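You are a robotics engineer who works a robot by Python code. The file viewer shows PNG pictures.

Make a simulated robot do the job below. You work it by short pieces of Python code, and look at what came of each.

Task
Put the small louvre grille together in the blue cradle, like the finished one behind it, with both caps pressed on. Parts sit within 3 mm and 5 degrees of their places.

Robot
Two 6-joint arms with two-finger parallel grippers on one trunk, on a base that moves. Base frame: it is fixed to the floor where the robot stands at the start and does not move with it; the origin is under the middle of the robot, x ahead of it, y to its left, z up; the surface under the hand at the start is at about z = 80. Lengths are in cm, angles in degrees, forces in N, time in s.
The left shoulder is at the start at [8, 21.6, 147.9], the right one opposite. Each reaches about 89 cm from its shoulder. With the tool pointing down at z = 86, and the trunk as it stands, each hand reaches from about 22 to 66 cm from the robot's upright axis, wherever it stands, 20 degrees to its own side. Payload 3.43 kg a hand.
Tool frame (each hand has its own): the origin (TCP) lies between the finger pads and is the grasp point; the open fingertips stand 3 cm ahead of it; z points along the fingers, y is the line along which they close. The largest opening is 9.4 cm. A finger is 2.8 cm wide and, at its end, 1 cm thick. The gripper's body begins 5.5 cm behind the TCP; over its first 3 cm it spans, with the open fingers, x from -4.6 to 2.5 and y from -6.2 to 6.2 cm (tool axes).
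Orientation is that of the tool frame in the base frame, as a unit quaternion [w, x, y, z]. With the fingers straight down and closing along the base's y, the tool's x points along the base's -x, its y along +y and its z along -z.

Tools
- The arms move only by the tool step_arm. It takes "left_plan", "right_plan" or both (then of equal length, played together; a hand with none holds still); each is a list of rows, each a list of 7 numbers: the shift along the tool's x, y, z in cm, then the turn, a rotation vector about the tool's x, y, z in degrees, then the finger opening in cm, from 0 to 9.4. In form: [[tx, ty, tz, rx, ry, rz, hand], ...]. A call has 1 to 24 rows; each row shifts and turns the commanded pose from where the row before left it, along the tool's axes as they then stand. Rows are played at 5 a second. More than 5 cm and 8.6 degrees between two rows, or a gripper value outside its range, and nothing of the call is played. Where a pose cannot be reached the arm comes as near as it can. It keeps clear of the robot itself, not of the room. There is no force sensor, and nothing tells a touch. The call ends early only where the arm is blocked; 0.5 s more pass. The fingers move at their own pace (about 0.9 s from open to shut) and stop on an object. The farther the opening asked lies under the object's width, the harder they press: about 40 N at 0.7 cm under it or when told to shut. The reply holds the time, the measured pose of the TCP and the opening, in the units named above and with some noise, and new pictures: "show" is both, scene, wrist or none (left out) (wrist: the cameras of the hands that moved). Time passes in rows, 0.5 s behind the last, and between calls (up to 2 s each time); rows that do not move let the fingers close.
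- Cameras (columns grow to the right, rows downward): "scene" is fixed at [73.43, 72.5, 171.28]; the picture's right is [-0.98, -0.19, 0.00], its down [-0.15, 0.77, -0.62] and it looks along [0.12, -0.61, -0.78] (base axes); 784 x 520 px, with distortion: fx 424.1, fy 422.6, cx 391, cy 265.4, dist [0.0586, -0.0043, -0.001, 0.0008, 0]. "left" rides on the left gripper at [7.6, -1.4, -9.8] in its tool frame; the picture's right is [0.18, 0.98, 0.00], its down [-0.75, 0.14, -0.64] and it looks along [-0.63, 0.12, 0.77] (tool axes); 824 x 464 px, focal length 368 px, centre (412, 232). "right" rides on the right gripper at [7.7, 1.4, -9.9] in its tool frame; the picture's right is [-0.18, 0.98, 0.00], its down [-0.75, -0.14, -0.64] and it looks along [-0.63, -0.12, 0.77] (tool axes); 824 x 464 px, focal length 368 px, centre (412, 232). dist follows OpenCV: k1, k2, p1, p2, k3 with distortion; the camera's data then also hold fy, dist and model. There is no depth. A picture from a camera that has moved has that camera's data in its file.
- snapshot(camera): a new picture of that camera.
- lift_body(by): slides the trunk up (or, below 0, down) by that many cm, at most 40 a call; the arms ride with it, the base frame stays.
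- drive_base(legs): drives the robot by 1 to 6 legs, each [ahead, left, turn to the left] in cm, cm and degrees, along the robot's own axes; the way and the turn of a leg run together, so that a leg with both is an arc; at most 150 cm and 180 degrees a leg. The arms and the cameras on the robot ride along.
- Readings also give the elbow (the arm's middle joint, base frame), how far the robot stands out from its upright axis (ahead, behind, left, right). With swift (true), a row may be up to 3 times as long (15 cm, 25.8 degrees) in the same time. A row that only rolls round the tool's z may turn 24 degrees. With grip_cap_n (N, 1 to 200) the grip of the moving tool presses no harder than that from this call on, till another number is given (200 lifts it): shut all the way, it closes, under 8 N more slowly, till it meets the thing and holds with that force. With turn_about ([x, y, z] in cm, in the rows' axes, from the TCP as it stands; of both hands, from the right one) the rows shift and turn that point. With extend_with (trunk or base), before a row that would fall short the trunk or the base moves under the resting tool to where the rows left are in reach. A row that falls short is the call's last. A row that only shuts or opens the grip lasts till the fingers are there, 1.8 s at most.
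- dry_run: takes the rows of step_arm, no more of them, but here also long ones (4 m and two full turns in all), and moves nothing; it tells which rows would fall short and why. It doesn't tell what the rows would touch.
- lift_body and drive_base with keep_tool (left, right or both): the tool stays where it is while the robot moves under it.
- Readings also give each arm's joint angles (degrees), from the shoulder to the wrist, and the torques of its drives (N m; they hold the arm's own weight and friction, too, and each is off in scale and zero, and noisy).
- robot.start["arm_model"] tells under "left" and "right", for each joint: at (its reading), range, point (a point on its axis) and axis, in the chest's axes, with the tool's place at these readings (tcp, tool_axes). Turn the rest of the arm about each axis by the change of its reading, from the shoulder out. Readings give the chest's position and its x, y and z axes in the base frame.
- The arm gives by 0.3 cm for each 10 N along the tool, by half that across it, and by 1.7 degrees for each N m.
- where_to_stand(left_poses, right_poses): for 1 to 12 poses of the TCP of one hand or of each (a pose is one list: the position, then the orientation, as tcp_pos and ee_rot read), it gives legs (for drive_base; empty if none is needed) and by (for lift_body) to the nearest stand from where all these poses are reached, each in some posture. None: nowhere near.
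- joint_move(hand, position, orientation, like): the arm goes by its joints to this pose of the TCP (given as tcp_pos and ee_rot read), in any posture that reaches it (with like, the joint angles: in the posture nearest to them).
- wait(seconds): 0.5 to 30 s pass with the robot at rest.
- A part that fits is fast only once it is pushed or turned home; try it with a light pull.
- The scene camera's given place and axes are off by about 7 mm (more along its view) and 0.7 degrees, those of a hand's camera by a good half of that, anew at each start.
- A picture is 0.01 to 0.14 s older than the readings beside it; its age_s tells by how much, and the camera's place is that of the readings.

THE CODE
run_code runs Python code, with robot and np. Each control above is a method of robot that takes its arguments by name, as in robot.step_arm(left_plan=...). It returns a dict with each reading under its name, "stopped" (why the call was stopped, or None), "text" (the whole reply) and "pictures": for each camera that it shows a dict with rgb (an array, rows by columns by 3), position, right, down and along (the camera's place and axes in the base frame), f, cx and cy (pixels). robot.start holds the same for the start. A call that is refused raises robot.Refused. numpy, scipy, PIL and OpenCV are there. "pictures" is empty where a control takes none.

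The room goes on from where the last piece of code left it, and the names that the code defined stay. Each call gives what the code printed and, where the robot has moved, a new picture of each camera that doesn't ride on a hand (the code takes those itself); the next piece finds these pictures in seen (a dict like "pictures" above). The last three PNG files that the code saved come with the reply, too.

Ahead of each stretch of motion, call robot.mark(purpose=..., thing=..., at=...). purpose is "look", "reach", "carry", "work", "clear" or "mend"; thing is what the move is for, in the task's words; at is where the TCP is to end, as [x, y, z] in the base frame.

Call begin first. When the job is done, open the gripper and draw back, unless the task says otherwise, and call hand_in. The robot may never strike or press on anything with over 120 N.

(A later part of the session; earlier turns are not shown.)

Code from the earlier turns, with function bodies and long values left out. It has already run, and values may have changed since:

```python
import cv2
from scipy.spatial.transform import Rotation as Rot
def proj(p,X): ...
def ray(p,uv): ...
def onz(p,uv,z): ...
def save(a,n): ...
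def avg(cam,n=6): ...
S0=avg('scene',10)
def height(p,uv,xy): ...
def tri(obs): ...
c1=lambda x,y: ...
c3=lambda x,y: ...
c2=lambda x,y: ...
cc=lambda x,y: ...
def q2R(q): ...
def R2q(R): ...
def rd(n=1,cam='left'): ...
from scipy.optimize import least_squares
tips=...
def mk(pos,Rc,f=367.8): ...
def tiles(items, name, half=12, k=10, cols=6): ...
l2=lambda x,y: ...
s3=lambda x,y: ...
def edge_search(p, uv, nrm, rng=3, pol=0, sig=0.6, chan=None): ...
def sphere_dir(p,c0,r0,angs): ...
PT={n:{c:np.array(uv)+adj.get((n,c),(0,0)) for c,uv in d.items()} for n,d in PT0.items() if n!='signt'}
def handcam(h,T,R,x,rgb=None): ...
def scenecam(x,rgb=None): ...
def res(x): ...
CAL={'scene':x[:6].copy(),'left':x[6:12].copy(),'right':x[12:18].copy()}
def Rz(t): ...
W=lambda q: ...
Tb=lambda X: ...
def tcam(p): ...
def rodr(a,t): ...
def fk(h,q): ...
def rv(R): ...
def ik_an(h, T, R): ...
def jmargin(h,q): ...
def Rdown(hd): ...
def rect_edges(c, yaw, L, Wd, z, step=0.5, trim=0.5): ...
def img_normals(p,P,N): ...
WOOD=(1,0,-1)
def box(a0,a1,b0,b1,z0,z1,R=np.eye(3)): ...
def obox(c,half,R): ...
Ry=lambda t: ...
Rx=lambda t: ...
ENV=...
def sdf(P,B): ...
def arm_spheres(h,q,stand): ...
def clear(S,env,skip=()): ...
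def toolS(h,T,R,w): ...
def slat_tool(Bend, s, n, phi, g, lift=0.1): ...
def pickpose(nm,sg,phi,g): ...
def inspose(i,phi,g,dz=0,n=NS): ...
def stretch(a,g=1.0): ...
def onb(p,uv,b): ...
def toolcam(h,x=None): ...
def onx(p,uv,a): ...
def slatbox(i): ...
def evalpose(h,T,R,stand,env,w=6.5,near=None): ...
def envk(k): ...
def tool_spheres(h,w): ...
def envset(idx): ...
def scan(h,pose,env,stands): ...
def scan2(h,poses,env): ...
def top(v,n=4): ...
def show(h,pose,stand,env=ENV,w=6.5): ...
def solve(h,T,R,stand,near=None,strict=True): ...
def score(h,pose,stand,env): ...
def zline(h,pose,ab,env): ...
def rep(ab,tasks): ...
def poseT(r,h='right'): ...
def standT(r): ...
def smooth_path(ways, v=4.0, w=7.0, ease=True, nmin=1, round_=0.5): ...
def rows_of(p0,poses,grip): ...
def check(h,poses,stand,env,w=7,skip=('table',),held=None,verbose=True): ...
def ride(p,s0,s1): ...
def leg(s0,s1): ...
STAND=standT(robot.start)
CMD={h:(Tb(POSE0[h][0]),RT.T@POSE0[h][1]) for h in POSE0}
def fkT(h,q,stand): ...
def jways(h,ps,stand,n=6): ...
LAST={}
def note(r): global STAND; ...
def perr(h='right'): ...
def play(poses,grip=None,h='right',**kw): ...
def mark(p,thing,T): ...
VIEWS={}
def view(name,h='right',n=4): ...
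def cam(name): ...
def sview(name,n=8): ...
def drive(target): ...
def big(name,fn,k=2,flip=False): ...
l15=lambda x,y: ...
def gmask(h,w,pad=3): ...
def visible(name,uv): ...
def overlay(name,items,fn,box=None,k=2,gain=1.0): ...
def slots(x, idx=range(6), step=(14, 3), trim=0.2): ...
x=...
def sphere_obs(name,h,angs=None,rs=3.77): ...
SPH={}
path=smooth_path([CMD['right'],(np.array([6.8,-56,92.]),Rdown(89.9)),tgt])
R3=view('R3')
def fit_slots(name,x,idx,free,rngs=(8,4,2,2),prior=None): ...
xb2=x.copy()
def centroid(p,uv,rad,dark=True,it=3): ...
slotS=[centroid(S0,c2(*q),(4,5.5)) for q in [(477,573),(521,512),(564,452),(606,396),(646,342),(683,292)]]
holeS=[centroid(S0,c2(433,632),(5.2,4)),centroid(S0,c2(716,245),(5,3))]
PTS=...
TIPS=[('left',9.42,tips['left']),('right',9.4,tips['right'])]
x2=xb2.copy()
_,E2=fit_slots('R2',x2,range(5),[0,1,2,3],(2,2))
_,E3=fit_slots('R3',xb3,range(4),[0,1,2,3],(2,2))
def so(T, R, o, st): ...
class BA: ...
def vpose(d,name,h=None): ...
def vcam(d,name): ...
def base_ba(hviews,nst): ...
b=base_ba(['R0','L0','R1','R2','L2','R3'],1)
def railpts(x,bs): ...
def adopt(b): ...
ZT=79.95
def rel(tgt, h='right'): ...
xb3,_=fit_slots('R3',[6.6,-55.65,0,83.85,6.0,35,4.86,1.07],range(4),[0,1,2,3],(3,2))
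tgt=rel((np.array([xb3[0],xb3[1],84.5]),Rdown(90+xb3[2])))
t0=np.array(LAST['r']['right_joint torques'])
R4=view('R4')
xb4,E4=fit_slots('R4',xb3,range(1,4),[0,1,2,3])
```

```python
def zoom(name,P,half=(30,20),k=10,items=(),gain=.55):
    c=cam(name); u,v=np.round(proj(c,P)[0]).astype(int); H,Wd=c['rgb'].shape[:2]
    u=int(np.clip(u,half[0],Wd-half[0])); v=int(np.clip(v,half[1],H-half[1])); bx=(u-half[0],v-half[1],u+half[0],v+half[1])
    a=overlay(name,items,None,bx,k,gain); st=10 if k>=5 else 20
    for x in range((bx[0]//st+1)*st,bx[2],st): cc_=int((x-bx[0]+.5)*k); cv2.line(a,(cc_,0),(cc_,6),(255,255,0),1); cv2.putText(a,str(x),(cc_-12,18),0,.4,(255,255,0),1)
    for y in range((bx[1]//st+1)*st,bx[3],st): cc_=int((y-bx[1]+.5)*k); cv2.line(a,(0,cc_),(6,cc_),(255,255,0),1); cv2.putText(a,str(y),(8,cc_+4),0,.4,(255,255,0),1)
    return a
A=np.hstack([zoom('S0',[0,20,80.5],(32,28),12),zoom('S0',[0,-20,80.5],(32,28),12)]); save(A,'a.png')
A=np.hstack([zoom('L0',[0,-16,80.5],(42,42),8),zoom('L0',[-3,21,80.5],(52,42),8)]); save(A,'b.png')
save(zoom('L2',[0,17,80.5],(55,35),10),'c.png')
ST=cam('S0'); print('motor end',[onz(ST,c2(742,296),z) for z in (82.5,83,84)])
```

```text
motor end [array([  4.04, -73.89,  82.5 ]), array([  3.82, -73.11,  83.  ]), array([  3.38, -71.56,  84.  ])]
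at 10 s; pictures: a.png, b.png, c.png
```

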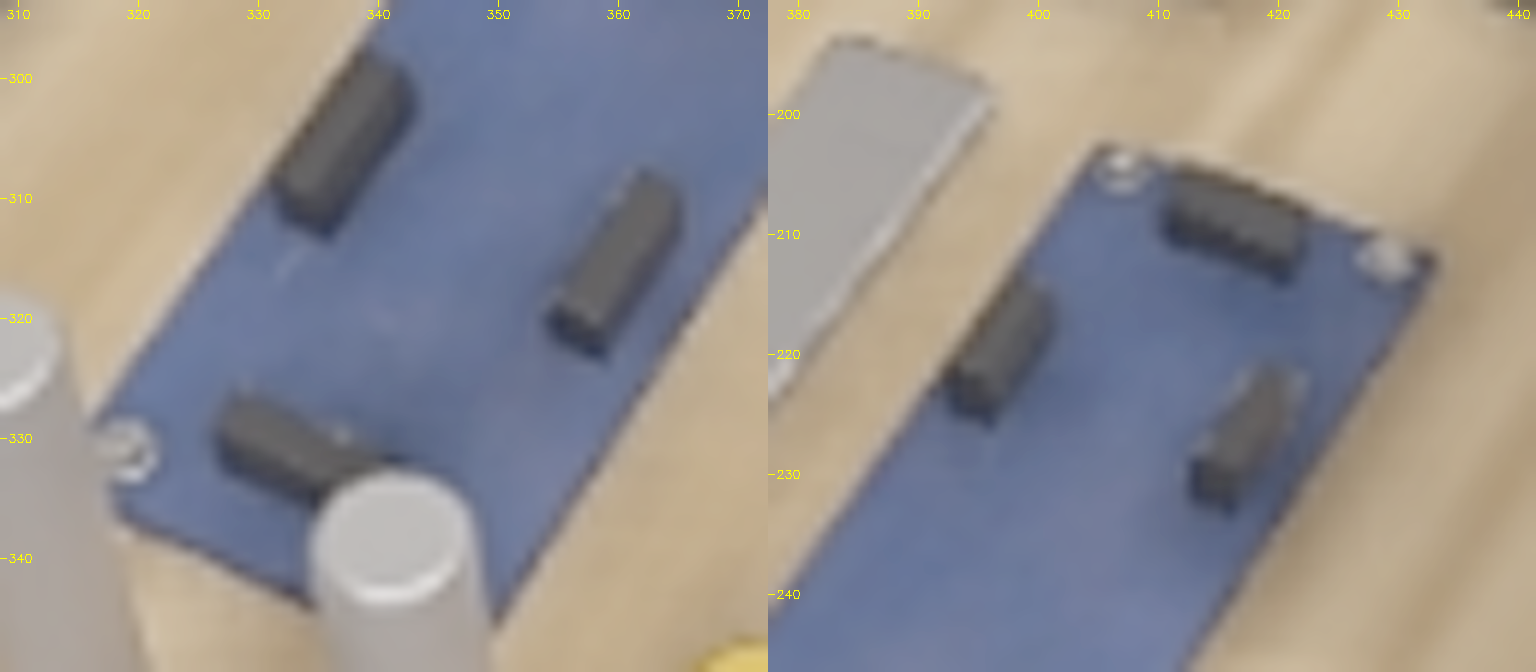

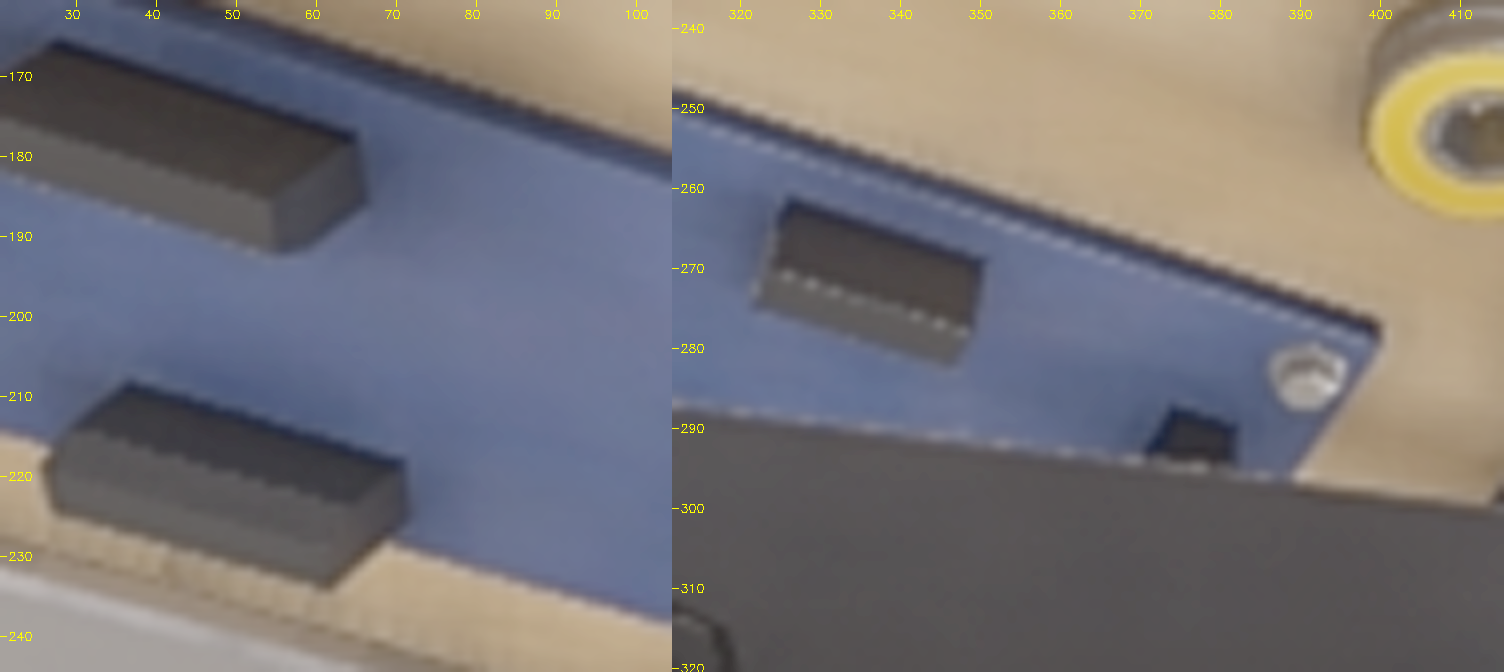

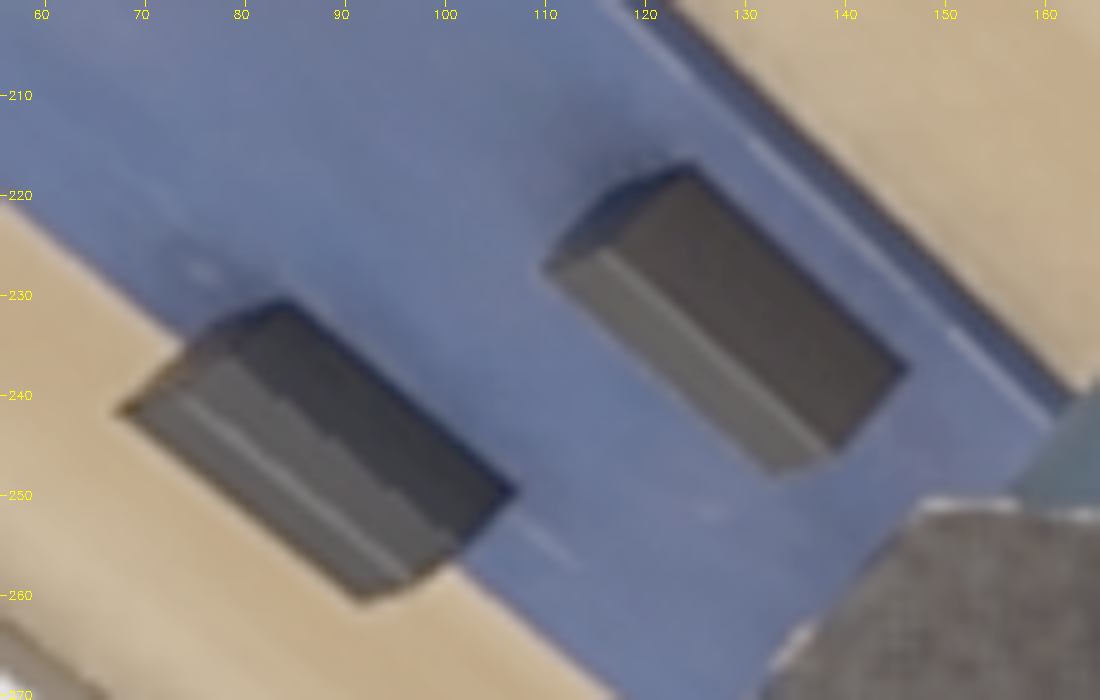

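```python
D=b.un(np.concatenate(list(b.p.values()))); D['_c']={}
for n,uvs in (('L0',[(27.7,165.5),(65.2,177),(36.7,208),(71,218),(326,261),(350.5,269),(400,278),(390.7,283.7)]),('L2',[(124.5,216.5),(146.5,237.3),(84.5,230),(107.3,249.5)]),('S0',[(318.6,331),(407,204.6),(428.7,212),(405,202.3),(433.5,211.8),(420.7,214),(410.6,210.6),(335.3,313.3),(358,323.3)])):
    print(n,[onz(vcam(D,n),uv,80.3)[:2].round(2).tolist() for uv in uvs])
print('rail ends',onz(vcam(D,'S0'),c2(412,661),83.85),onz(vcam(D,'S0'),c2(412,712),80.0))
B_=(-54,9,57,STAND[3])
up=ride((np.array([3.0,-1.0,93.5]),Rdown(90)),B_,STAND); print(up[0])
T0,R0_=CMD['right']
ways=[CMD['right'],(T0+[0.5,0,4],R0_),(T0+[0.3,-1,8.2],R0_),up]
path=smooth_path(ways,v=3,w=3)
railS=np.array([(x_,y_,z_,1.0) for x_ in np.linspace(-22,22,12) for y_ in (-1.5,1.5) for z_ in (1.7,3.5)])
e={k:v for k,v in ENV.items() if k!='brail'}; e['motor']=box(-1,4,-77,-69,ZT,85.5)
check('right',path,STAND,e,5,held=railS)
lg,sp=leg(STAND,B_); print(lg)
check('right',[ride(up,STAND,s) for s in sp],sp,e,5,held=railS); check('left',[ride(CMD['left'],STAND,s) for s in sp],sp,e,9.4)
check('right',smooth_path([ride(up,STAND,B_),(np.array([0,0,84.8]),Rdown(90))]),B_,e,5,held=railS)
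```

```text
L0 [[-3.85, -19.18], [-3.93, -15.61], [2.58, -19.16], [2.57, -15.59], [-3.85, 15.02], [-3.82, 18.58], [-5.14, 25.58], [-3.46, 24.86]]
L2 [[-3.87, 15.13], [-3.86, 18.7], [2.61, 15.16], [2.64, 18.7]]
S0 [[3.71, 24.6], [3.76, -25.59], [-3.54, -25.64], [4.75, -26.24], [-4.81, -26.38], [-1.73, -23.74], [1.63, -23.68], [2.76, 18.44], [-3.75, 18.4]]
rail ends [  6.79 -32.51  83.85] [  6.84 -32.97  80.  ]
[  3.39 -63.84  93.5 ]
right 7 rows; arm (4.1, 'sign', 0) tool (1.7, 'wd', 6) held (0.3, 'motor', 0) joint margin 14.0 max dq 6 q end [  65.   -1.  102.   -0. -101.  -98.]
[56.465026289821054, 34.33678720217435, -3.238263764955036]
right 16 rows; arm (-1.4, 'sign', 3) tool (1.6, 'wd', 1) held (1.3, 'wd', 0) joint margin 14.0 max dq 0 q end [  65.   -1.  102.   -0. -101.  -98.]
left 16 rows; arm (6.2, 'fence', 15) tool (18.1, 'fence', 10) held (99, '') joint margin 5.9 max dq 0 q end [   1.   34.   75.   -0. -109.   -1.]
right 4 rows; arm (5.1, 'sign', 2) tool (6.9, 'cap1', 2) held (6.6, 'yel', 3) joint margin 16.2 max dq 5 q end [ 64.  -5.  91.  -0. -86. -97.]
at 10 s; pictures: none, as the robot has not moved
```

```python
B_=(-54,9,58,STAND[3])
for aa,zz in ((9,99),(11,101),(12,102)):
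    up=ride((np.array([aa,3.,zz]),Rdown(90)),B_,STAND); lg,sp=leg(STAND,B_)
    print(up[0]); check('right',[ride(up,STAND,s) for s in sp],sp,e,5,held=railS)
up=ride((np.array([11,3.,101]),Rdown(90)),B_,STAND)
path=smooth_path([CMD['right'],(T0+[0.6,0,4],R0_),up],v=3.2,w=3); ok=check('right',path,STAND,e,5,held=railS)
ok2=check('right',[ride(up,STAND,s) for s in sp],sp,e,5,held=railS); check('left',[ride(CMD['left'],STAND,s) for s in sp],sp,e,9.4)
if ok2[0]>3 and ok[3]>2:
    mark('carry','bottom rail',[-0.05,-0.35,84.9])
    play(path); print(LAST['r']['right_joint torques'])
    R5=view('R5'); VIEWS['R5']['st']=1; sview('S5'); VIEWS['S5']['st']=1
    print('rail in hand moved px',np.abs(VIEWS['R5']['rgb'][30:190,300:470].astype(int)-VIEWS['R4']['rgb'][30:190,300:470]).mean())
    overlay('R5',[(proj(R4,slots(xb4)[0]),(255,0,0))],'a.png',k=1.5);
```

```text
[  9.1  -60.61  99.  ]
right 16 rows; arm (0.9, 'sign', 7) tool (9.1, 'model', 15) held (9.3, 'wd', 0) joint margin 6.0 max dq 0 q end [  60.    9.  100.   -0. -109.  -92.]
[ 11.1  -60.53 101.  ]
right 16 rows; arm (1.4, 'sign', 3) tool (7.4, 'model', 15) held (8.7, 'model', 14) joint margin 3.5 max dq 0 q end [  60.   13.   99.   -0. -111.  -92.]
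[ 12.1  -60.49 102.  ]
right 16 rows; arm (1.7, 'sign', 3) tool (6.5, 'model', 15) held (7.7, 'model', 14) joint margin 2.5 max dq 0 q end [  60.   15.   98.   -0. -113.  -92.]
right 8 rows; arm (4.1, 'sign', 0) tool (3.1, 'wd', 0) held (0.3, 'motor', 0) joint margin 3.5 max dq 5 q end [  60.   13.   99.   -0. -111.  -92.]
right 16 rows; arm (1.4, 'sign', 3) tool (7.4, 'model', 15) held (8.7, 'model', 14) joint margin 3.5 max dq 0 q end [  60.   13.   99.   -0. -111.  -92.]
left 16 rows; arm (5.7, 'fence', 15) tool (17.4, 'fence', 10) held (99, '') joint margin 5.9 max dq 0 q end [   1.   34.   75.   -0. -109.   -1.]
at 10 s; pictures: none, as the robot has not moved
```

```python
def lift(z):
    s0=STAND; r=robot.lift_body(by=float(z-STAND[3])); note(r)
    for h in CMD: CMD[h]=(CMD[h][0]+[0,0,z-s0[3]],CMD[h][1])
    print('t %.1f chest z %.2f'%(r['t'],STAND[3]),perr()); return r
mark('carry','bottom rail',[-0.05,-0.35,84.9])
lift(150.5); print(LAST['r']['right_joint torques'])
B_=(-54,9,58,STAND[3]); lg,sp=leg(STAND,B_)
up=ride((np.array([11,3.,103.5]),Rdown(90)),B_,STAND)
path=smooth_path([CMD['right'],up],v=3.2,w=3); ok=check('right',path,STAND,e,5,held=railS)
ok2=check('right',[ride(up,STAND,s) for s in sp],sp,e,5,held=railS)
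play(path); print(LAST['r']['right_joint torques'],LAST['r']['right_elbow'],Tb(LAST['r']['right_elbow']))
R5=view('R5'); VIEWS['R5']['st']=1; sview('S5'); VIEWS['S5']['st']=1
overlay('R5',[(proj(R4,slots(xb4)[0]),(255,0,0))],'a.png',k=1.5);
```

```text
t 11.2 chest z 150.56 at [  6.52 -55.73  87.06] err [-0.06  0.15  0.05] rot [ 0.39  0.13 -0.07] grip 4.99
[1.55, 10.65, -1.2, 5.21, 0.03, 0.06, -0.27]
right 8 rows; arm (5.0, 'sign', 0) tool (3.3, 'wd', 0) held (0.4, 'motor', 0) joint margin 3.9 max dq 5 q end [  60.   13.   98.   -0. -111.  -92.]
right 16 rows; arm (4.1, 'sign', 3) tool (7.7, 'model', 15) held (8.7, 'model', 14) joint margin 3.9 max dq 0 q end [  60.   13.   98.   -0. -111.  -92.]
t 13.2 at [ 11.19 -60.5  103.62] err [0.06 0.05 0.12] rot [ 0.55  0.17 -0.25] grip 4.99 chest z 150.56
[0.94, 12.57, -0.7, 4.86, 0.03, 0.01, -0.2] [55.8, -51.92, 115.99] [-19.76 -60.75 115.99]
at 13 s; pictures: scene, a.png
```

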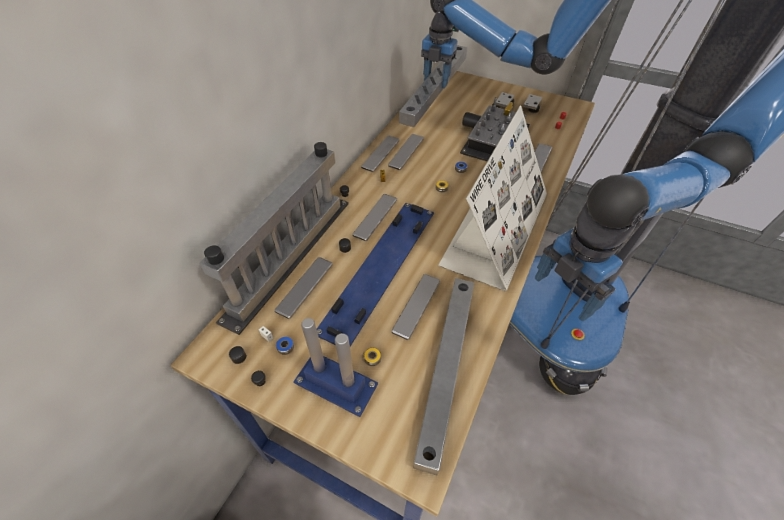

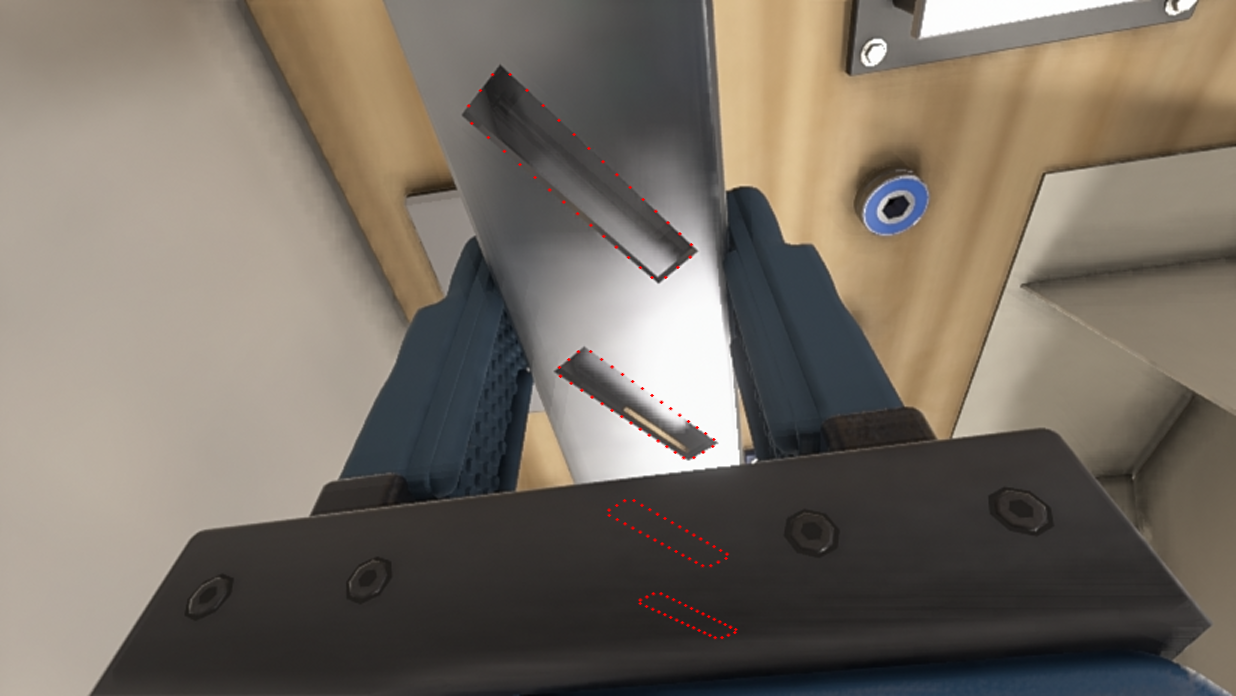

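```python
r=drive(B_)
def views(i,st,left=False):
    c=view('R%d'%i); VIEWS['R%d'%i]['st']=st; sview('S%d'%i); VIEWS['S%d'%i]['st']=st
    if left: view('L%d'%i,'left'); VIEWS['L%d'%i]['st']=st
    return c
R6=views(6,2,True); big('R6','a.png',2); big('L6','b.png',1)
print(r['robot x, y, heading'],r['stands out'])
```

```text
t 19.1 stand [-54.32   9.41  57.94 150.62] at [ 10.74   3.51 103.62] err [0.08 0.15 0.06] rot [ 0.48  0.06 -0.4 ] grip 4.99
[40.67, 24.78, 42.9] [66.8, 35.4, 37.0, 63.7]
at 19 s; pictures: scene, a.png, b.png
```

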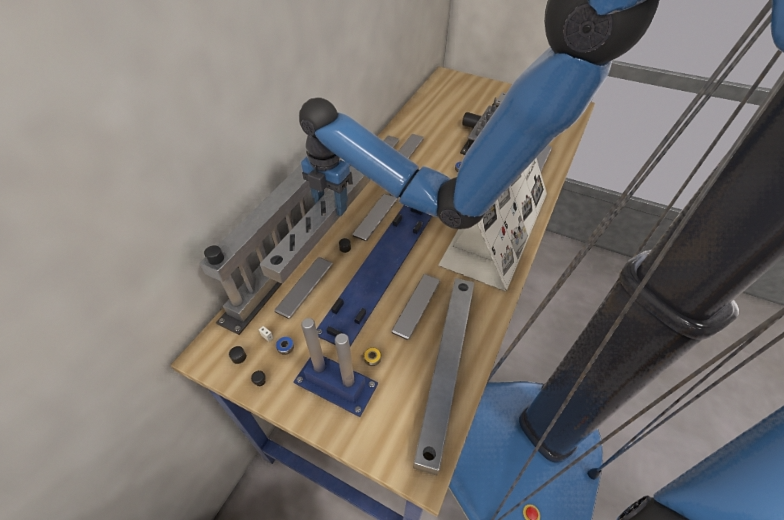

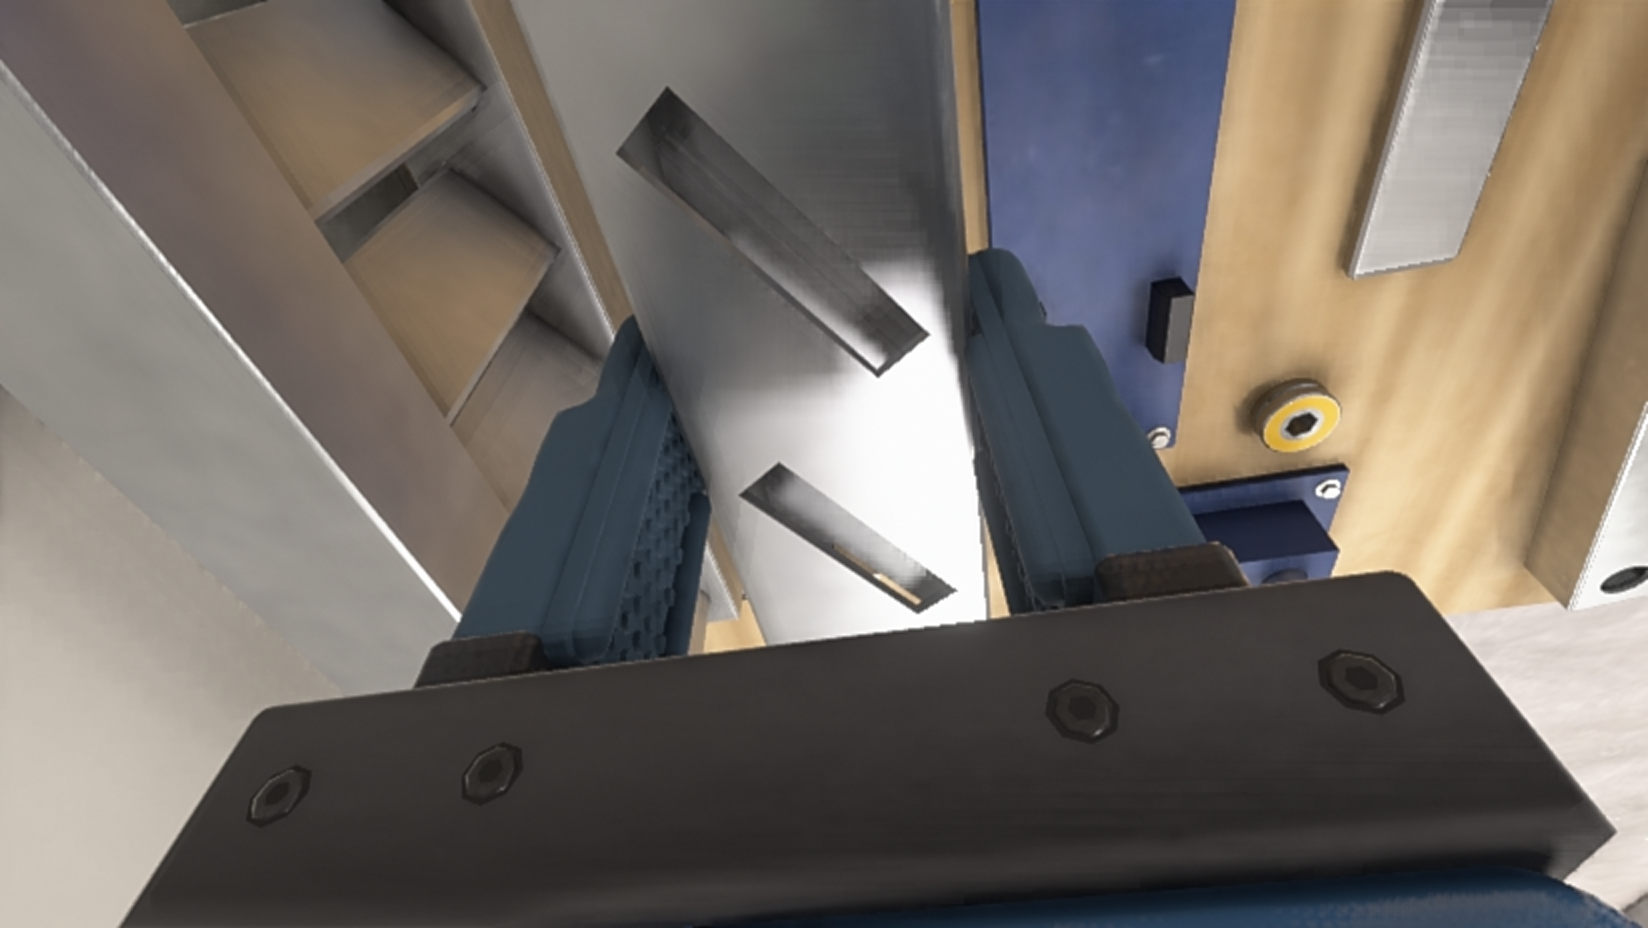

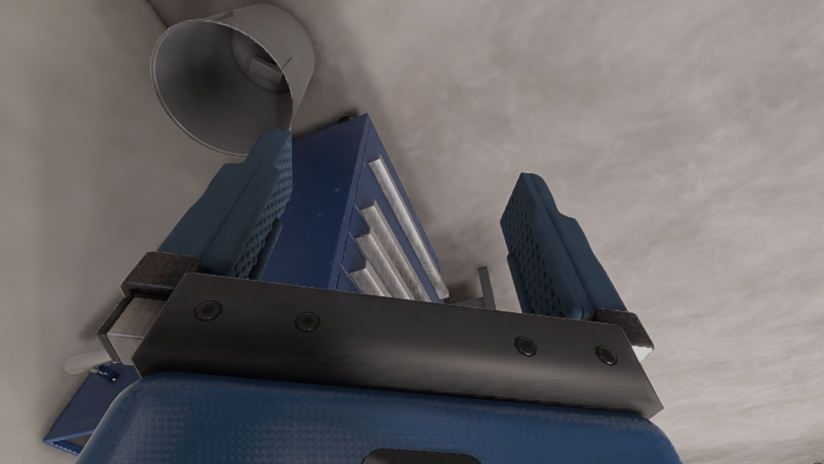

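```python
def line_fit(name,P0,P1,nrm,z,rng=8,pol=0,chan=None,n=40,thr=6):
    c=cam(name); P=np.linspace(np.r_[P0,z],np.r_[P1,z],n); N=np.tile(np.r_[nrm,0.],(n,1)); uv,nn=img_normals(c,P,N)
    off,st=edge_search(c,uv,nn,rng,pol=pol,chan=chan); ok=visible(name,uv)&(st>thr); E=(uv+off[:,None]*nn)[ok]
    return np.array([onz(c,q,z) for q in E]),E
Q,E=line_fit('R6',(-4.9,2),(-4.9,14),(-1,0),80.3,pol=1,chan=WOOD); print('front',np.polyfit(Q[:,1],Q[:,0],1).tolist(),len(Q))
Q,E=line_fit('R6',(4.9,2),(4.9,9),(1,0),80.3,rng=5,pol=1,chan=WOOD); print('back',np.polyfit(Q[:,1],Q[:,0],1).tolist(),Q[:,0].mean(),len(Q))
print('finished slat foot',[onz(R6,l2(*q),84.1).round(1) for q in [(445,170),(556,252),(482,90)]])
A=np.hstack([zoom('R6',[-3,17,80.5],(25,32),12),zoom('R6',[-8,27,80.5],(70,48),8)]); save(A,'a.png')
print('ss1',Tb(W(b.p['ss1'])),'yel',b.p['yel'])
```

```text
front [-0.0023503559875991038, -5.140146500828977] 32
back [-0.00734652585608753, 4.554840487772927] 4.497211914916695 4
finished slat foot [array([25.1,  3.1, 84.1]), array([22.4,  6.9, 84.1]), array([22.4,  0.8, 84.1])]
ss1 [-14.14  30.74  80.6 ] yel [-11.11  24.73  81.32]
at 19 s; pictures: a.png
```

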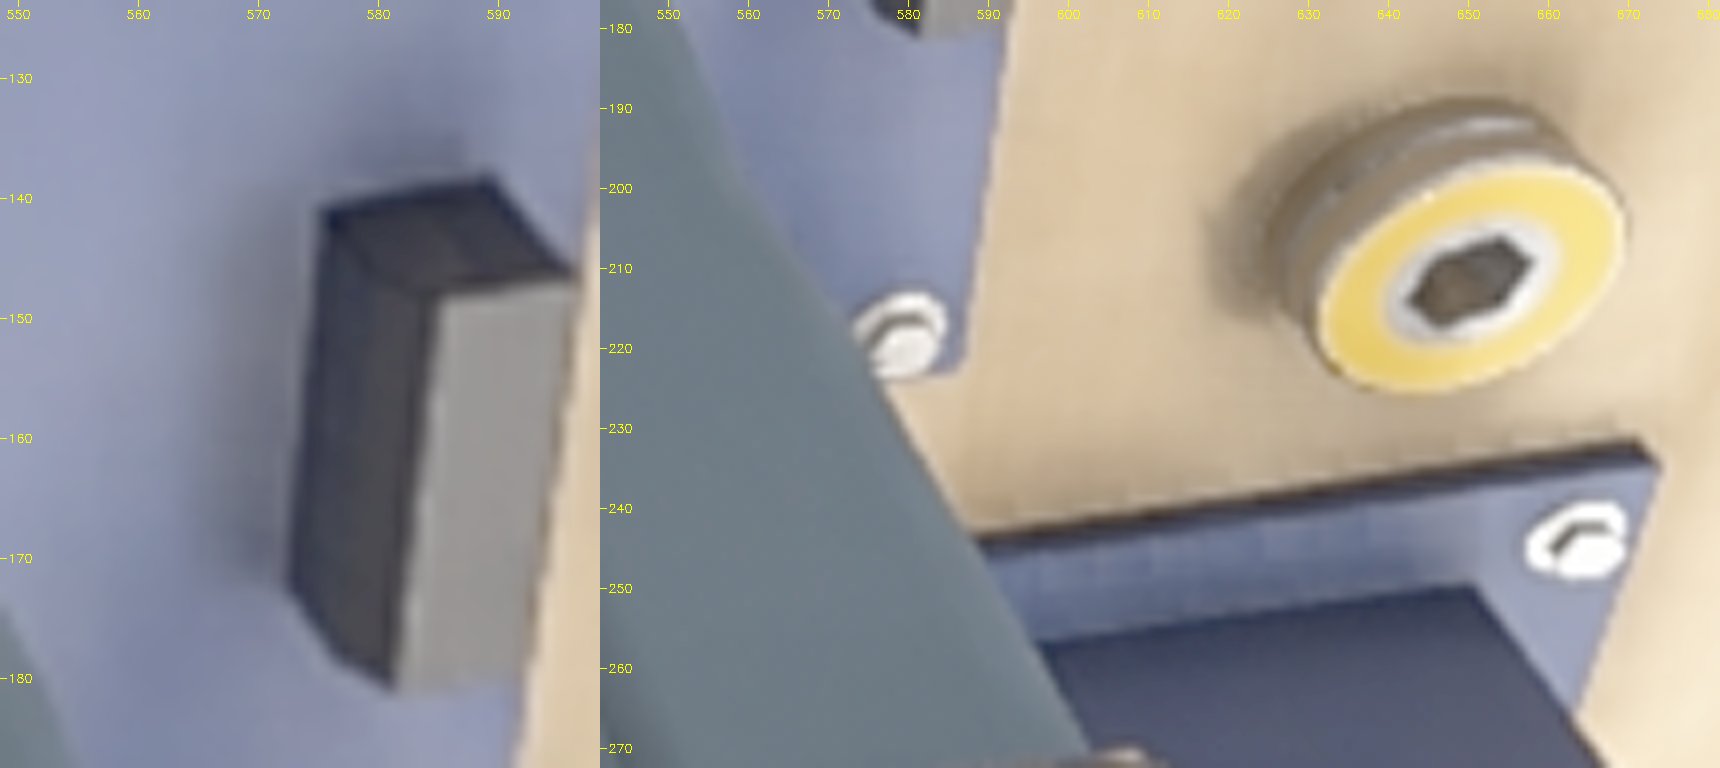

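```python
print([onz(R6,uv,80.3)[:2].round(2).tolist() for uv in [(575,140.8),(589.3,138),(572.4,172.3),(586.8,222.7)]],onz(R6,(650.3,211.3),81.32),onz(R6,(663.5,244),80.6))
PTS['yel']['R6']=np.array((650.3,211.3)); PTS['ss1']['R6']=np.array((663.5,244.)); PTS['trH2']['R6']=centroid(R6,l2(1625,580),(14,9)) if False else PTS['trH2'].get('R6',None)
PTS['trH2'].pop('R6')
PTS['blk1']={'R6':np.array((589.3,138)),'L0':np.array((326,261.)),'L2':np.array((124.5,216.5))}
PTS['cs4']={'R6':np.array((579.3,218.3)),'L0':np.array((390.7,283.7))}
PTS['wds1']['R5']=np.array(l15(873,51))+(0.3,0.5); PTS['wds1']['R4']=np.array(l15(1011,42))+(0.5,1)
PTS['signbR']={'R2':np.array(l2(1390,257))+(1.5,0.3),'R5':np.array(l15(1044,174))+(.5,0)}
SPH['S6','right']=sphere_obs('S6','right',np.arange(-235,-25,8.))[1]
SLE=[('R2',E2,range(5)),('R3',E3,range(4)),('R4',E4,range(1,4))]
def full_ba(hv,nst):
    b=base_ba(hv,nst); b.add('br',[6.7,-55.7,0,83.85,6,35,4.86,1.07]); b.add('hs',[41.])
    for n,(E,nn,ok),idx in SLE:
        b.f.append(('slots'+n,lambda d,n=n,E=E,nn=nn,ok=ok,idx=idx:((proj(vcam(d,n),slots(d['br'],idx,step=(24,5),trim=.15)[0])-E)*nn).sum(1)[ok]/1.0))
    b.f.append(('slotS',lambda d:(proj(vcam(d,'S0'),railpts(d['br'],np.r_[(2.5-np.arange(6))*d['br'][4],d['hs'][0]/2,-d['hs'][0]/2]))-np.array(slotS+holeS))/.4))
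    b.f.append(('holeR0',lambda d:(proj(vcam(d,'R0'),railpts(d['br'],[-d['hs'][0]/2]))-PT['brH2']['R'])/.8))
    b.f.append(('hs',lambda d:[(np.linalg.norm(d['trH1']-d['trH2'])-d['hs'][0])/.05,(d['trH1'][2]-d['br'][3])/.4]))
    return b
b=full_ba(['R0','L0','R1','R2','L2','R3','R4','R5','R6'],2); b.solve()
for n in ('scene','left','right','st1','st2','zt','br','hs','trH1','trH2','blk1','cs4','vR6'): print(n,b.p[n].round(3).tolist(),b.sd[n].round(2).tolist())
```

```text
[[-3.0, 15.47], [-4.31, 15.44], [-3.05, 19.04], [-5.22, 26.26]] [-11.31  25.05  81.32] [-14.42  31.25  80.6 ]
cost 29.4 n 722 []
scene [0.053, -0.421, -0.168, -0.176, 0.393, 0.977] [0.18, 0.2, 0.26, 0.09, 0.1, 0.1]
left [0.651, 0.148, -0.581, 0.027, -0.248, -0.015] [0.06, 0.06, 0.05, 0.22, 0.18, 0.12]
right [-0.606, -0.176, 0.974, 0.195, -0.162, -0.455] [0.03, 0.04, 0.03, 0.13, 0.13, 0.11]
st1 [0.178, -0.106, 0.068] [0.13, 0.19, 0.14]
st2 [0.235, -0.313, 0.232] [0.22, 0.36, 0.32]
zt [79.956] [0.18]
br [6.791, -55.683, 0.017, 83.825, 6.001, 34.951, 4.866, 1.076] [0.14, 0.14, 0.17, 0.08, 0.03, 0.12, 0.03, 0.01]
hs [41.086] [0.17]
trH1 [-23.217, -1.195, 83.747] [0.12, 0.13, 0.16]
trH2 [-31.314, 39.084, 83.745] [0.12, 0.18, 0.16]
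blk1 [-3.977, 15.115, 80.516] [0.17, 0.15, 0.2]
cs4 [-3.889, 24.746, 80.829] [0.19, 0.18, 0.21]
vR6 [0.007, -0.017, -0.019, -0.034, -0.024, 0.004] [0.08, 0.08, 0.08, 0.12, 0.12, 0.12]
at 19 s; pictures: none, as the robot has not moved
```

```python
adopt(b)
xb4,E4=fit_slots('R4',xb4,range(1,4),[0,1,2,3],(3,2))
def inv(p): return -p[1].T@p[0],p[1].T
def mul(p,q): return p[0]+p[1]@q[0],p[1]@q[1]
HELD=mul(inv((VIEWS['R4']['T'],VIEWS['R4']['R'])),(np.array([xb4[0],xb4[1],xb4[3]]),Rz(np.radians(xb4[2]))))
def toolfor(obj): return mul(obj,inv(HELD))
goal=(np.array([-0.3,0.15,84.3]),Rz(np.radians(0.1)))
hov=rel(toolfor((goal[0]+[0,0,2.2],goal[1])))
path=smooth_path([CMD['right'],(hov[0]+[0.6,0.2,4],hov[1]),hov],v=3.2,w=3); check('right',path,STAND,e,5,held=railS)
play(path); R7=views(7,2); print('rail at',mul(poseT(LAST['r']),HELD)[0],np.degrees(rv(mul(poseT(LAST['r']),HELD)[1])))
big('R7','a.png',1.5); save(zoom('S7',[0,19,82],(40,40),10,gain=.7),'b.png')
Q,E=line_fit('R7',(-5.1,-5),(-5.1,3),(-1,0),80.4,pol=1,chan=WOOD); print('front',np.polyfit(Q[:,1],Q[:,0],1).tolist(),len(Q))
```

```text
R4 [6.585, -55.661, -0.039, 83.819, 6.0, 35.0, 4.86, 1.07] 90 0.15
right 8 rows; arm (6.0, 'sign', 7) tool (8.0, 'cap1', 7) held (6.3, 'yel', 7) joint margin 5.0 max dq 5 q end [ 66.  -5.  90.  -0. -85. -99.]
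t 21.1 at [-0.38  0.23 87.18] err [0.01 0.27 0.02] rot [ 0.48  0.06 -0.38] grip 4.99 chest z 150.52
rail at [-0.37  0.27 86.46] [ 0.   -0.    0.12]
front [-0.0003440863761813675, -5.032672121592818] 26
at 21 s; pictures: scene, a.png, b.png
```

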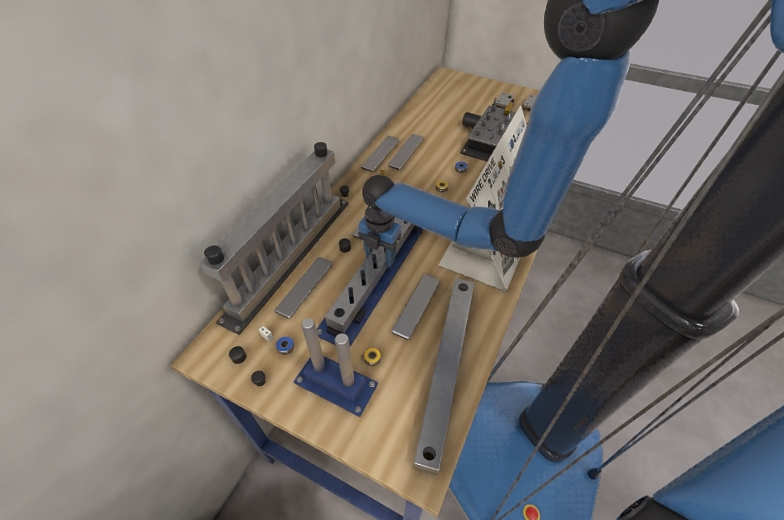

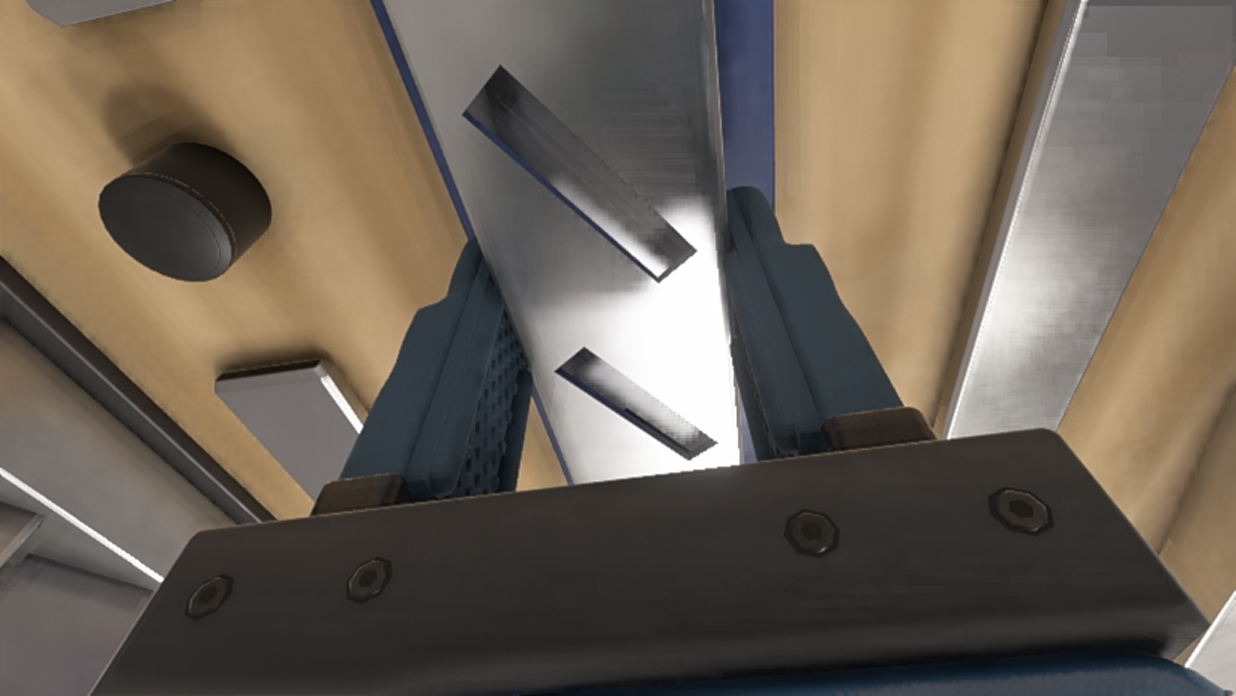

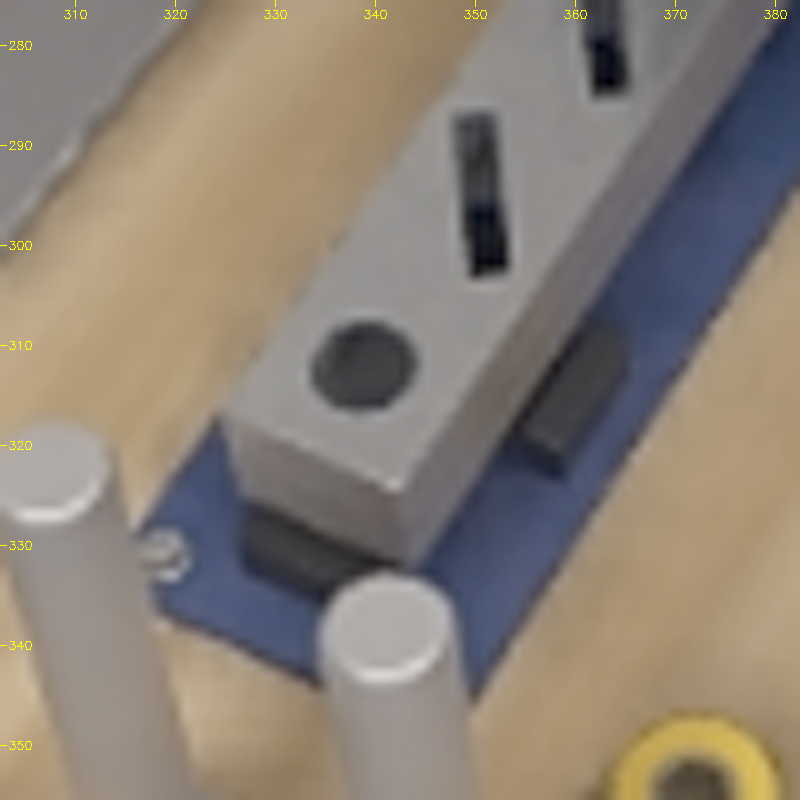

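```python
S7=cam('S7'); hc=centroid(S7,(338.8,312.1),(7,6.5)); print('hole',onz(S7,hc,86.46))
print('screws',[onz(S7,uv,80.7).round(2) for uv in [(318.6,331),(407,204.6),(428.7,212)]])
Q,E=line_fit('R7',(4.5,-5),(4.5,-1),(1,0),80.4,pol=1,chan=WOOD); print('back',np.polyfit(Q[:,1],Q[:,0],1).tolist(),Q[:,0].mean(),len(Q))
Q,E=line_fit('S0',(-4.9,-20),(-4.9,22),(-1,0),80.0,rng=3,pol=1,chan=WOOD); print('S front',np.polyfit(Q[:,1],Q[:,0],1).tolist())
Q,E=line_fit('S0',(4.9,-12),(4.9,12),(1,0),80.4,rng=3,pol=1,chan=WOOD); print('S back',np.polyfit(Q[:,1],Q[:,0],1).tolist())
```

```text
hole [-0.33 20.89 86.46]
screws [array([ 3.62, 24.82, 80.7 ]), array([  3.64, -25.18,  80.7 ]), array([ -3.63, -25.22,  80.7 ])]
back [-0.002955918429957557, 4.601475283809053] 4.6102912031170025 40
S front [-0.0011956416053237936, -4.872924974824992]
S back [0.0010048044623735077, 4.69552467757159]
at 21 s; pictures: none, as the robot has not moved
```

```python
goal=(np.array([-0.2,-0.08,84.2]),Rz(np.radians(0.08)))
t1=rel(toolfor((goal[0]+[0,0,1.4],goal[1]))); t2=rel(toolfor(goal))
q0=np.array(LAST['r']['right_joint torques'])
play([t1,((t1[0]+t2[0])/2,t2[1]),t2]); R8=views(8,2); o=mul(poseT(LAST['r']),HELD); print('rail at',o[0],np.degrees(rv(o[1])),q0,LAST['r']['right_joint torques'])
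xb8,_=fit_slots('R8',[o[0][0],o[0][1],0,o[0][2],6,35,4.86,1.07],range(1,4),[0,1,2,3],(4,2))
save(zoom('S8',[0,19,82],(40,40),10,gain=.7),'b.png')
```

```text
t 21.9 at [-0.3  -0.13 86.24] err [-0.07  0.26  1.34] rot [ 1.06  0.06 -0.34] grip 4.99 chest z 150.66
rail at [-0.28 -0.08 85.52] [ 0.57 -0.01  0.12] [ 0.58  6.14 -0.5   5.56  0.   -0.14 -0.2 ] [0.8, -0.75, -0.79, -2.54, -0.59, 1.2, -0.14]
R8 [-0.306, -0.145, -0.465, 85.657, 6.0, 35.0, 4.86, 1.07] 102 0.18
at 22 s; pictures: scene, b.png
```

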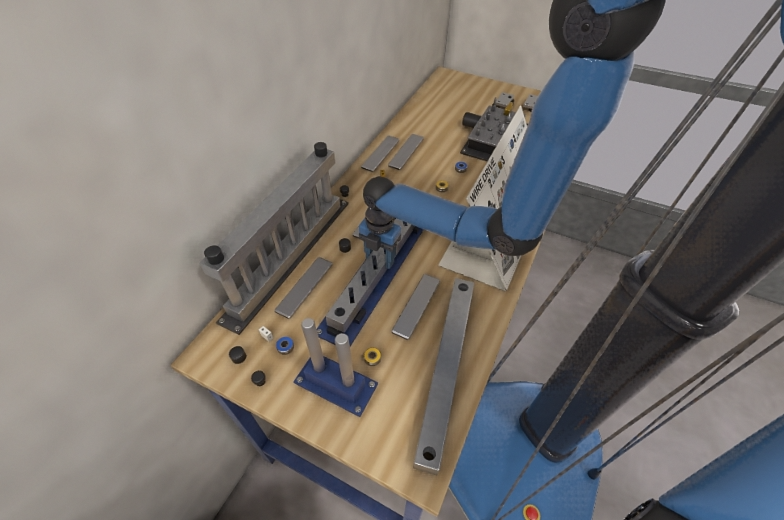

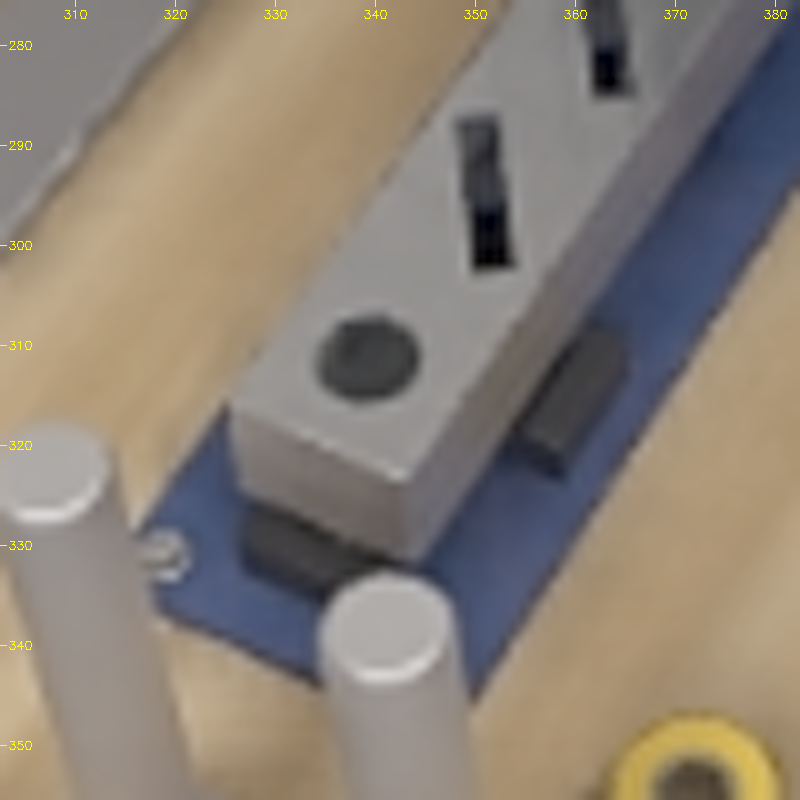

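```python
def slots6(x,idx,dims=(6,35,4.86,1.07)):
    P,N,I=slots([0,0,0,0,*dims],idx,step=(24,5),trim=.15); R=Rot.from_rotvec(np.radians(x[3:6])).as_matrix(); return P@R.T+x[:3],N@R.T
def fit6(name,x,idx,rngs=(6,3,2)):
    c=cam(name); x=np.array(x,float)
    for rng in rngs:
        P,N=slots6(x,idx); uv,nn=img_normals(c,P,N); off,st=edge_search(c,uv,nn,rng,pol=1); E=uv+off[:,None]*nn; ok=visible(name,uv)&(st>5)
        s=least_squares(lambda y:((proj(c,slots6(y,idx)[0])-E)*nn).sum(1)[ok],x,loss='soft_l1',f_scale=.3); x=s.x
    print(name,x.round(3).tolist(),ok.sum(),np.median(np.abs(s.fun)).round(2)); return x
fit6('R4',[6.585,-55.66,83.82,0,0,0],range(1,4)); fit6('R7',[-.37,.27,86.46,0,0,0],range(1,4)); x8=fit6('R8',[-.3,-.1,85.6,1,0,0],range(1,4))
R6=cam('R6'); q=onz(R6,(589.3,138),80.42); print('block height',height(R6,(596.7,146.6),q), 'inner',onz(R6,(575,140.8),80.42)); 
zb=height(R6,(596.7,146.6),q)[0]; print('top inner',onz(R6,(584.3,148.4),zb),'knee',height(R6,(579.5,145.5),onz(R6,(575,140.8),80.42)))
S8=cam('S8'); hc=centroid(S8,(339.3,311.3),(7,6.5)); zl=x8[2]+20.5*np.radians(x8[3]); print('hole',onz(S8,hc,zl))
S0c=cam('S0'); print('left block: outer bottom',[onz(S0c,uv,80.42) for uv in [(326.6,331.7),(334,335.3)]],'right block inner bottom',[onz(S0c,uv,80.42) for uv in [(420.7,214),(410.6,210.6)]])
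print('L0 left block bottom corners',[onz(cam('L0'),uv,80.42) for uv in [(374,287.3),(381.8,290)]])
print('rail end top',[onz(S8,uv,zl+.05) for uv in [(325.3,316),(342.3,323.2)]])
```

```text
R4 [6.582, -55.669, 83.836, -0.232, 0.099, -0.101] 90 0.13
R7 [-0.371, 0.263, 86.48, -0.288, 0.217, 0.052] 108 0.15
R8 [-0.284, -0.1, 85.547, 1.698, 0.248, 0.124] 107 0.18
block height (np.float64(82.16378309141209), np.float64(0.020180324512003217)) inner [-2.95 15.38 80.42]
top inner [-3.18 15.3  82.16] knee (np.float64(81.45532967479689), np.float64(0.06528117150389774))
hole [-0.21 20.53 86.15]
left block: outer bottom [array([ 1.9 , 23.99, 80.42]), array([-0.22, 24.03, 80.42])] right block inner bottom [array([ -1.72, -23.6 ,  80.42]), array([  1.64, -23.55,  80.42])]
L0 left block bottom corners [array([-1.79, 22.98, 80.42]), array([-1.74, 24.23, 80.42])]
rail end top [array([ 2.07, 23.1 , 86.2 ]), array([-2.47, 22.99, 86.2 ])]
at 22 s; pictures: none, as the robot has not moved
```

```python
mark('mend','bottom rail',[-0.2,-0.45,85.0])
T,R=CMD['right']
play([(T+[0,-0.08,1.35],R),(T+[0.05,-0.4,1.4],R),(T+[0.05,-0.42,0.95],R),(T+[0.05,-0.42,0.6],R)])
R9=views(9,2); print(LAST['r']['right_joint torques']); x9=fit6('R9',[-.25,-.5,84.9,0.5,0,0],range(1,4),(9,4,2))
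save(zoom('S9',[0,19,82],(40,40),10,gain=.7),'b.png')
```

```text
t 23.1 at [-0.23 -0.33 85.59] err [-0.05  0.48  0.09] rot [-0.32 -0.05 -0.5 ] grip 4.99 chest z 150.57
[2.33, 7.84, -0.36, 4.66, -0.37, 0.12, -0.32]
R9 [-0.219, -0.316, 84.897, 0.314, 0.114, -0.013] 116 0.16
at 23 s; pictures: scene, b.png
```

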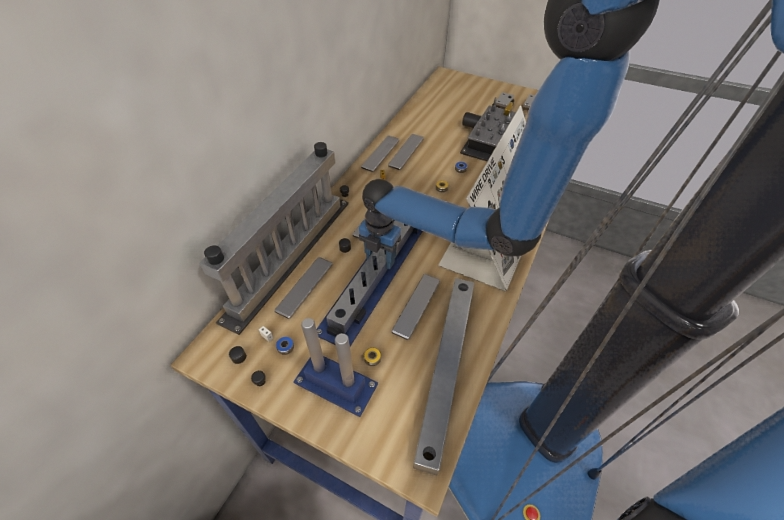

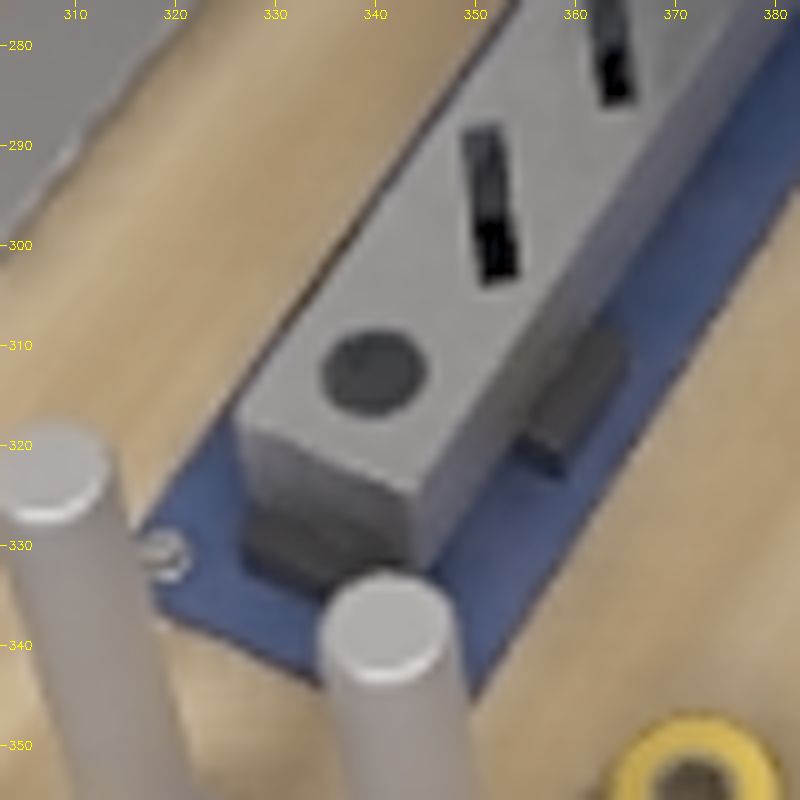

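```python
mark('carry','bottom rail',[-0.2,-0.28,85.0])
T,R=CMD['right']; R2_=Rx(np.radians(-0.5))@R
play([(T+[0,0.2,-0.3],R2_),(T+[0,0.22,-0.68],R2_)])
R10=views(10,2); print(LAST['r']['right_joint torques']); x10=fit6('R10',[-.22,-.28,84.3,0,0,0],range(1,4),(9,4,2))
```

```text
t 23.9 at [-0.19 -0.32 85.42] err [-0.02  0.27  0.6 ] rot [-0.14 -0.09 -0.5 ] grip 4.99 chest z 150.59
[1.6, 4.91, -0.65, 2.47, 0.23, 0.44, -0.13]
R10 [-0.179, -0.306, 84.727, -0.343, 0.004, 0.012] 116 0.15
at 24 s; pictures: scene
```

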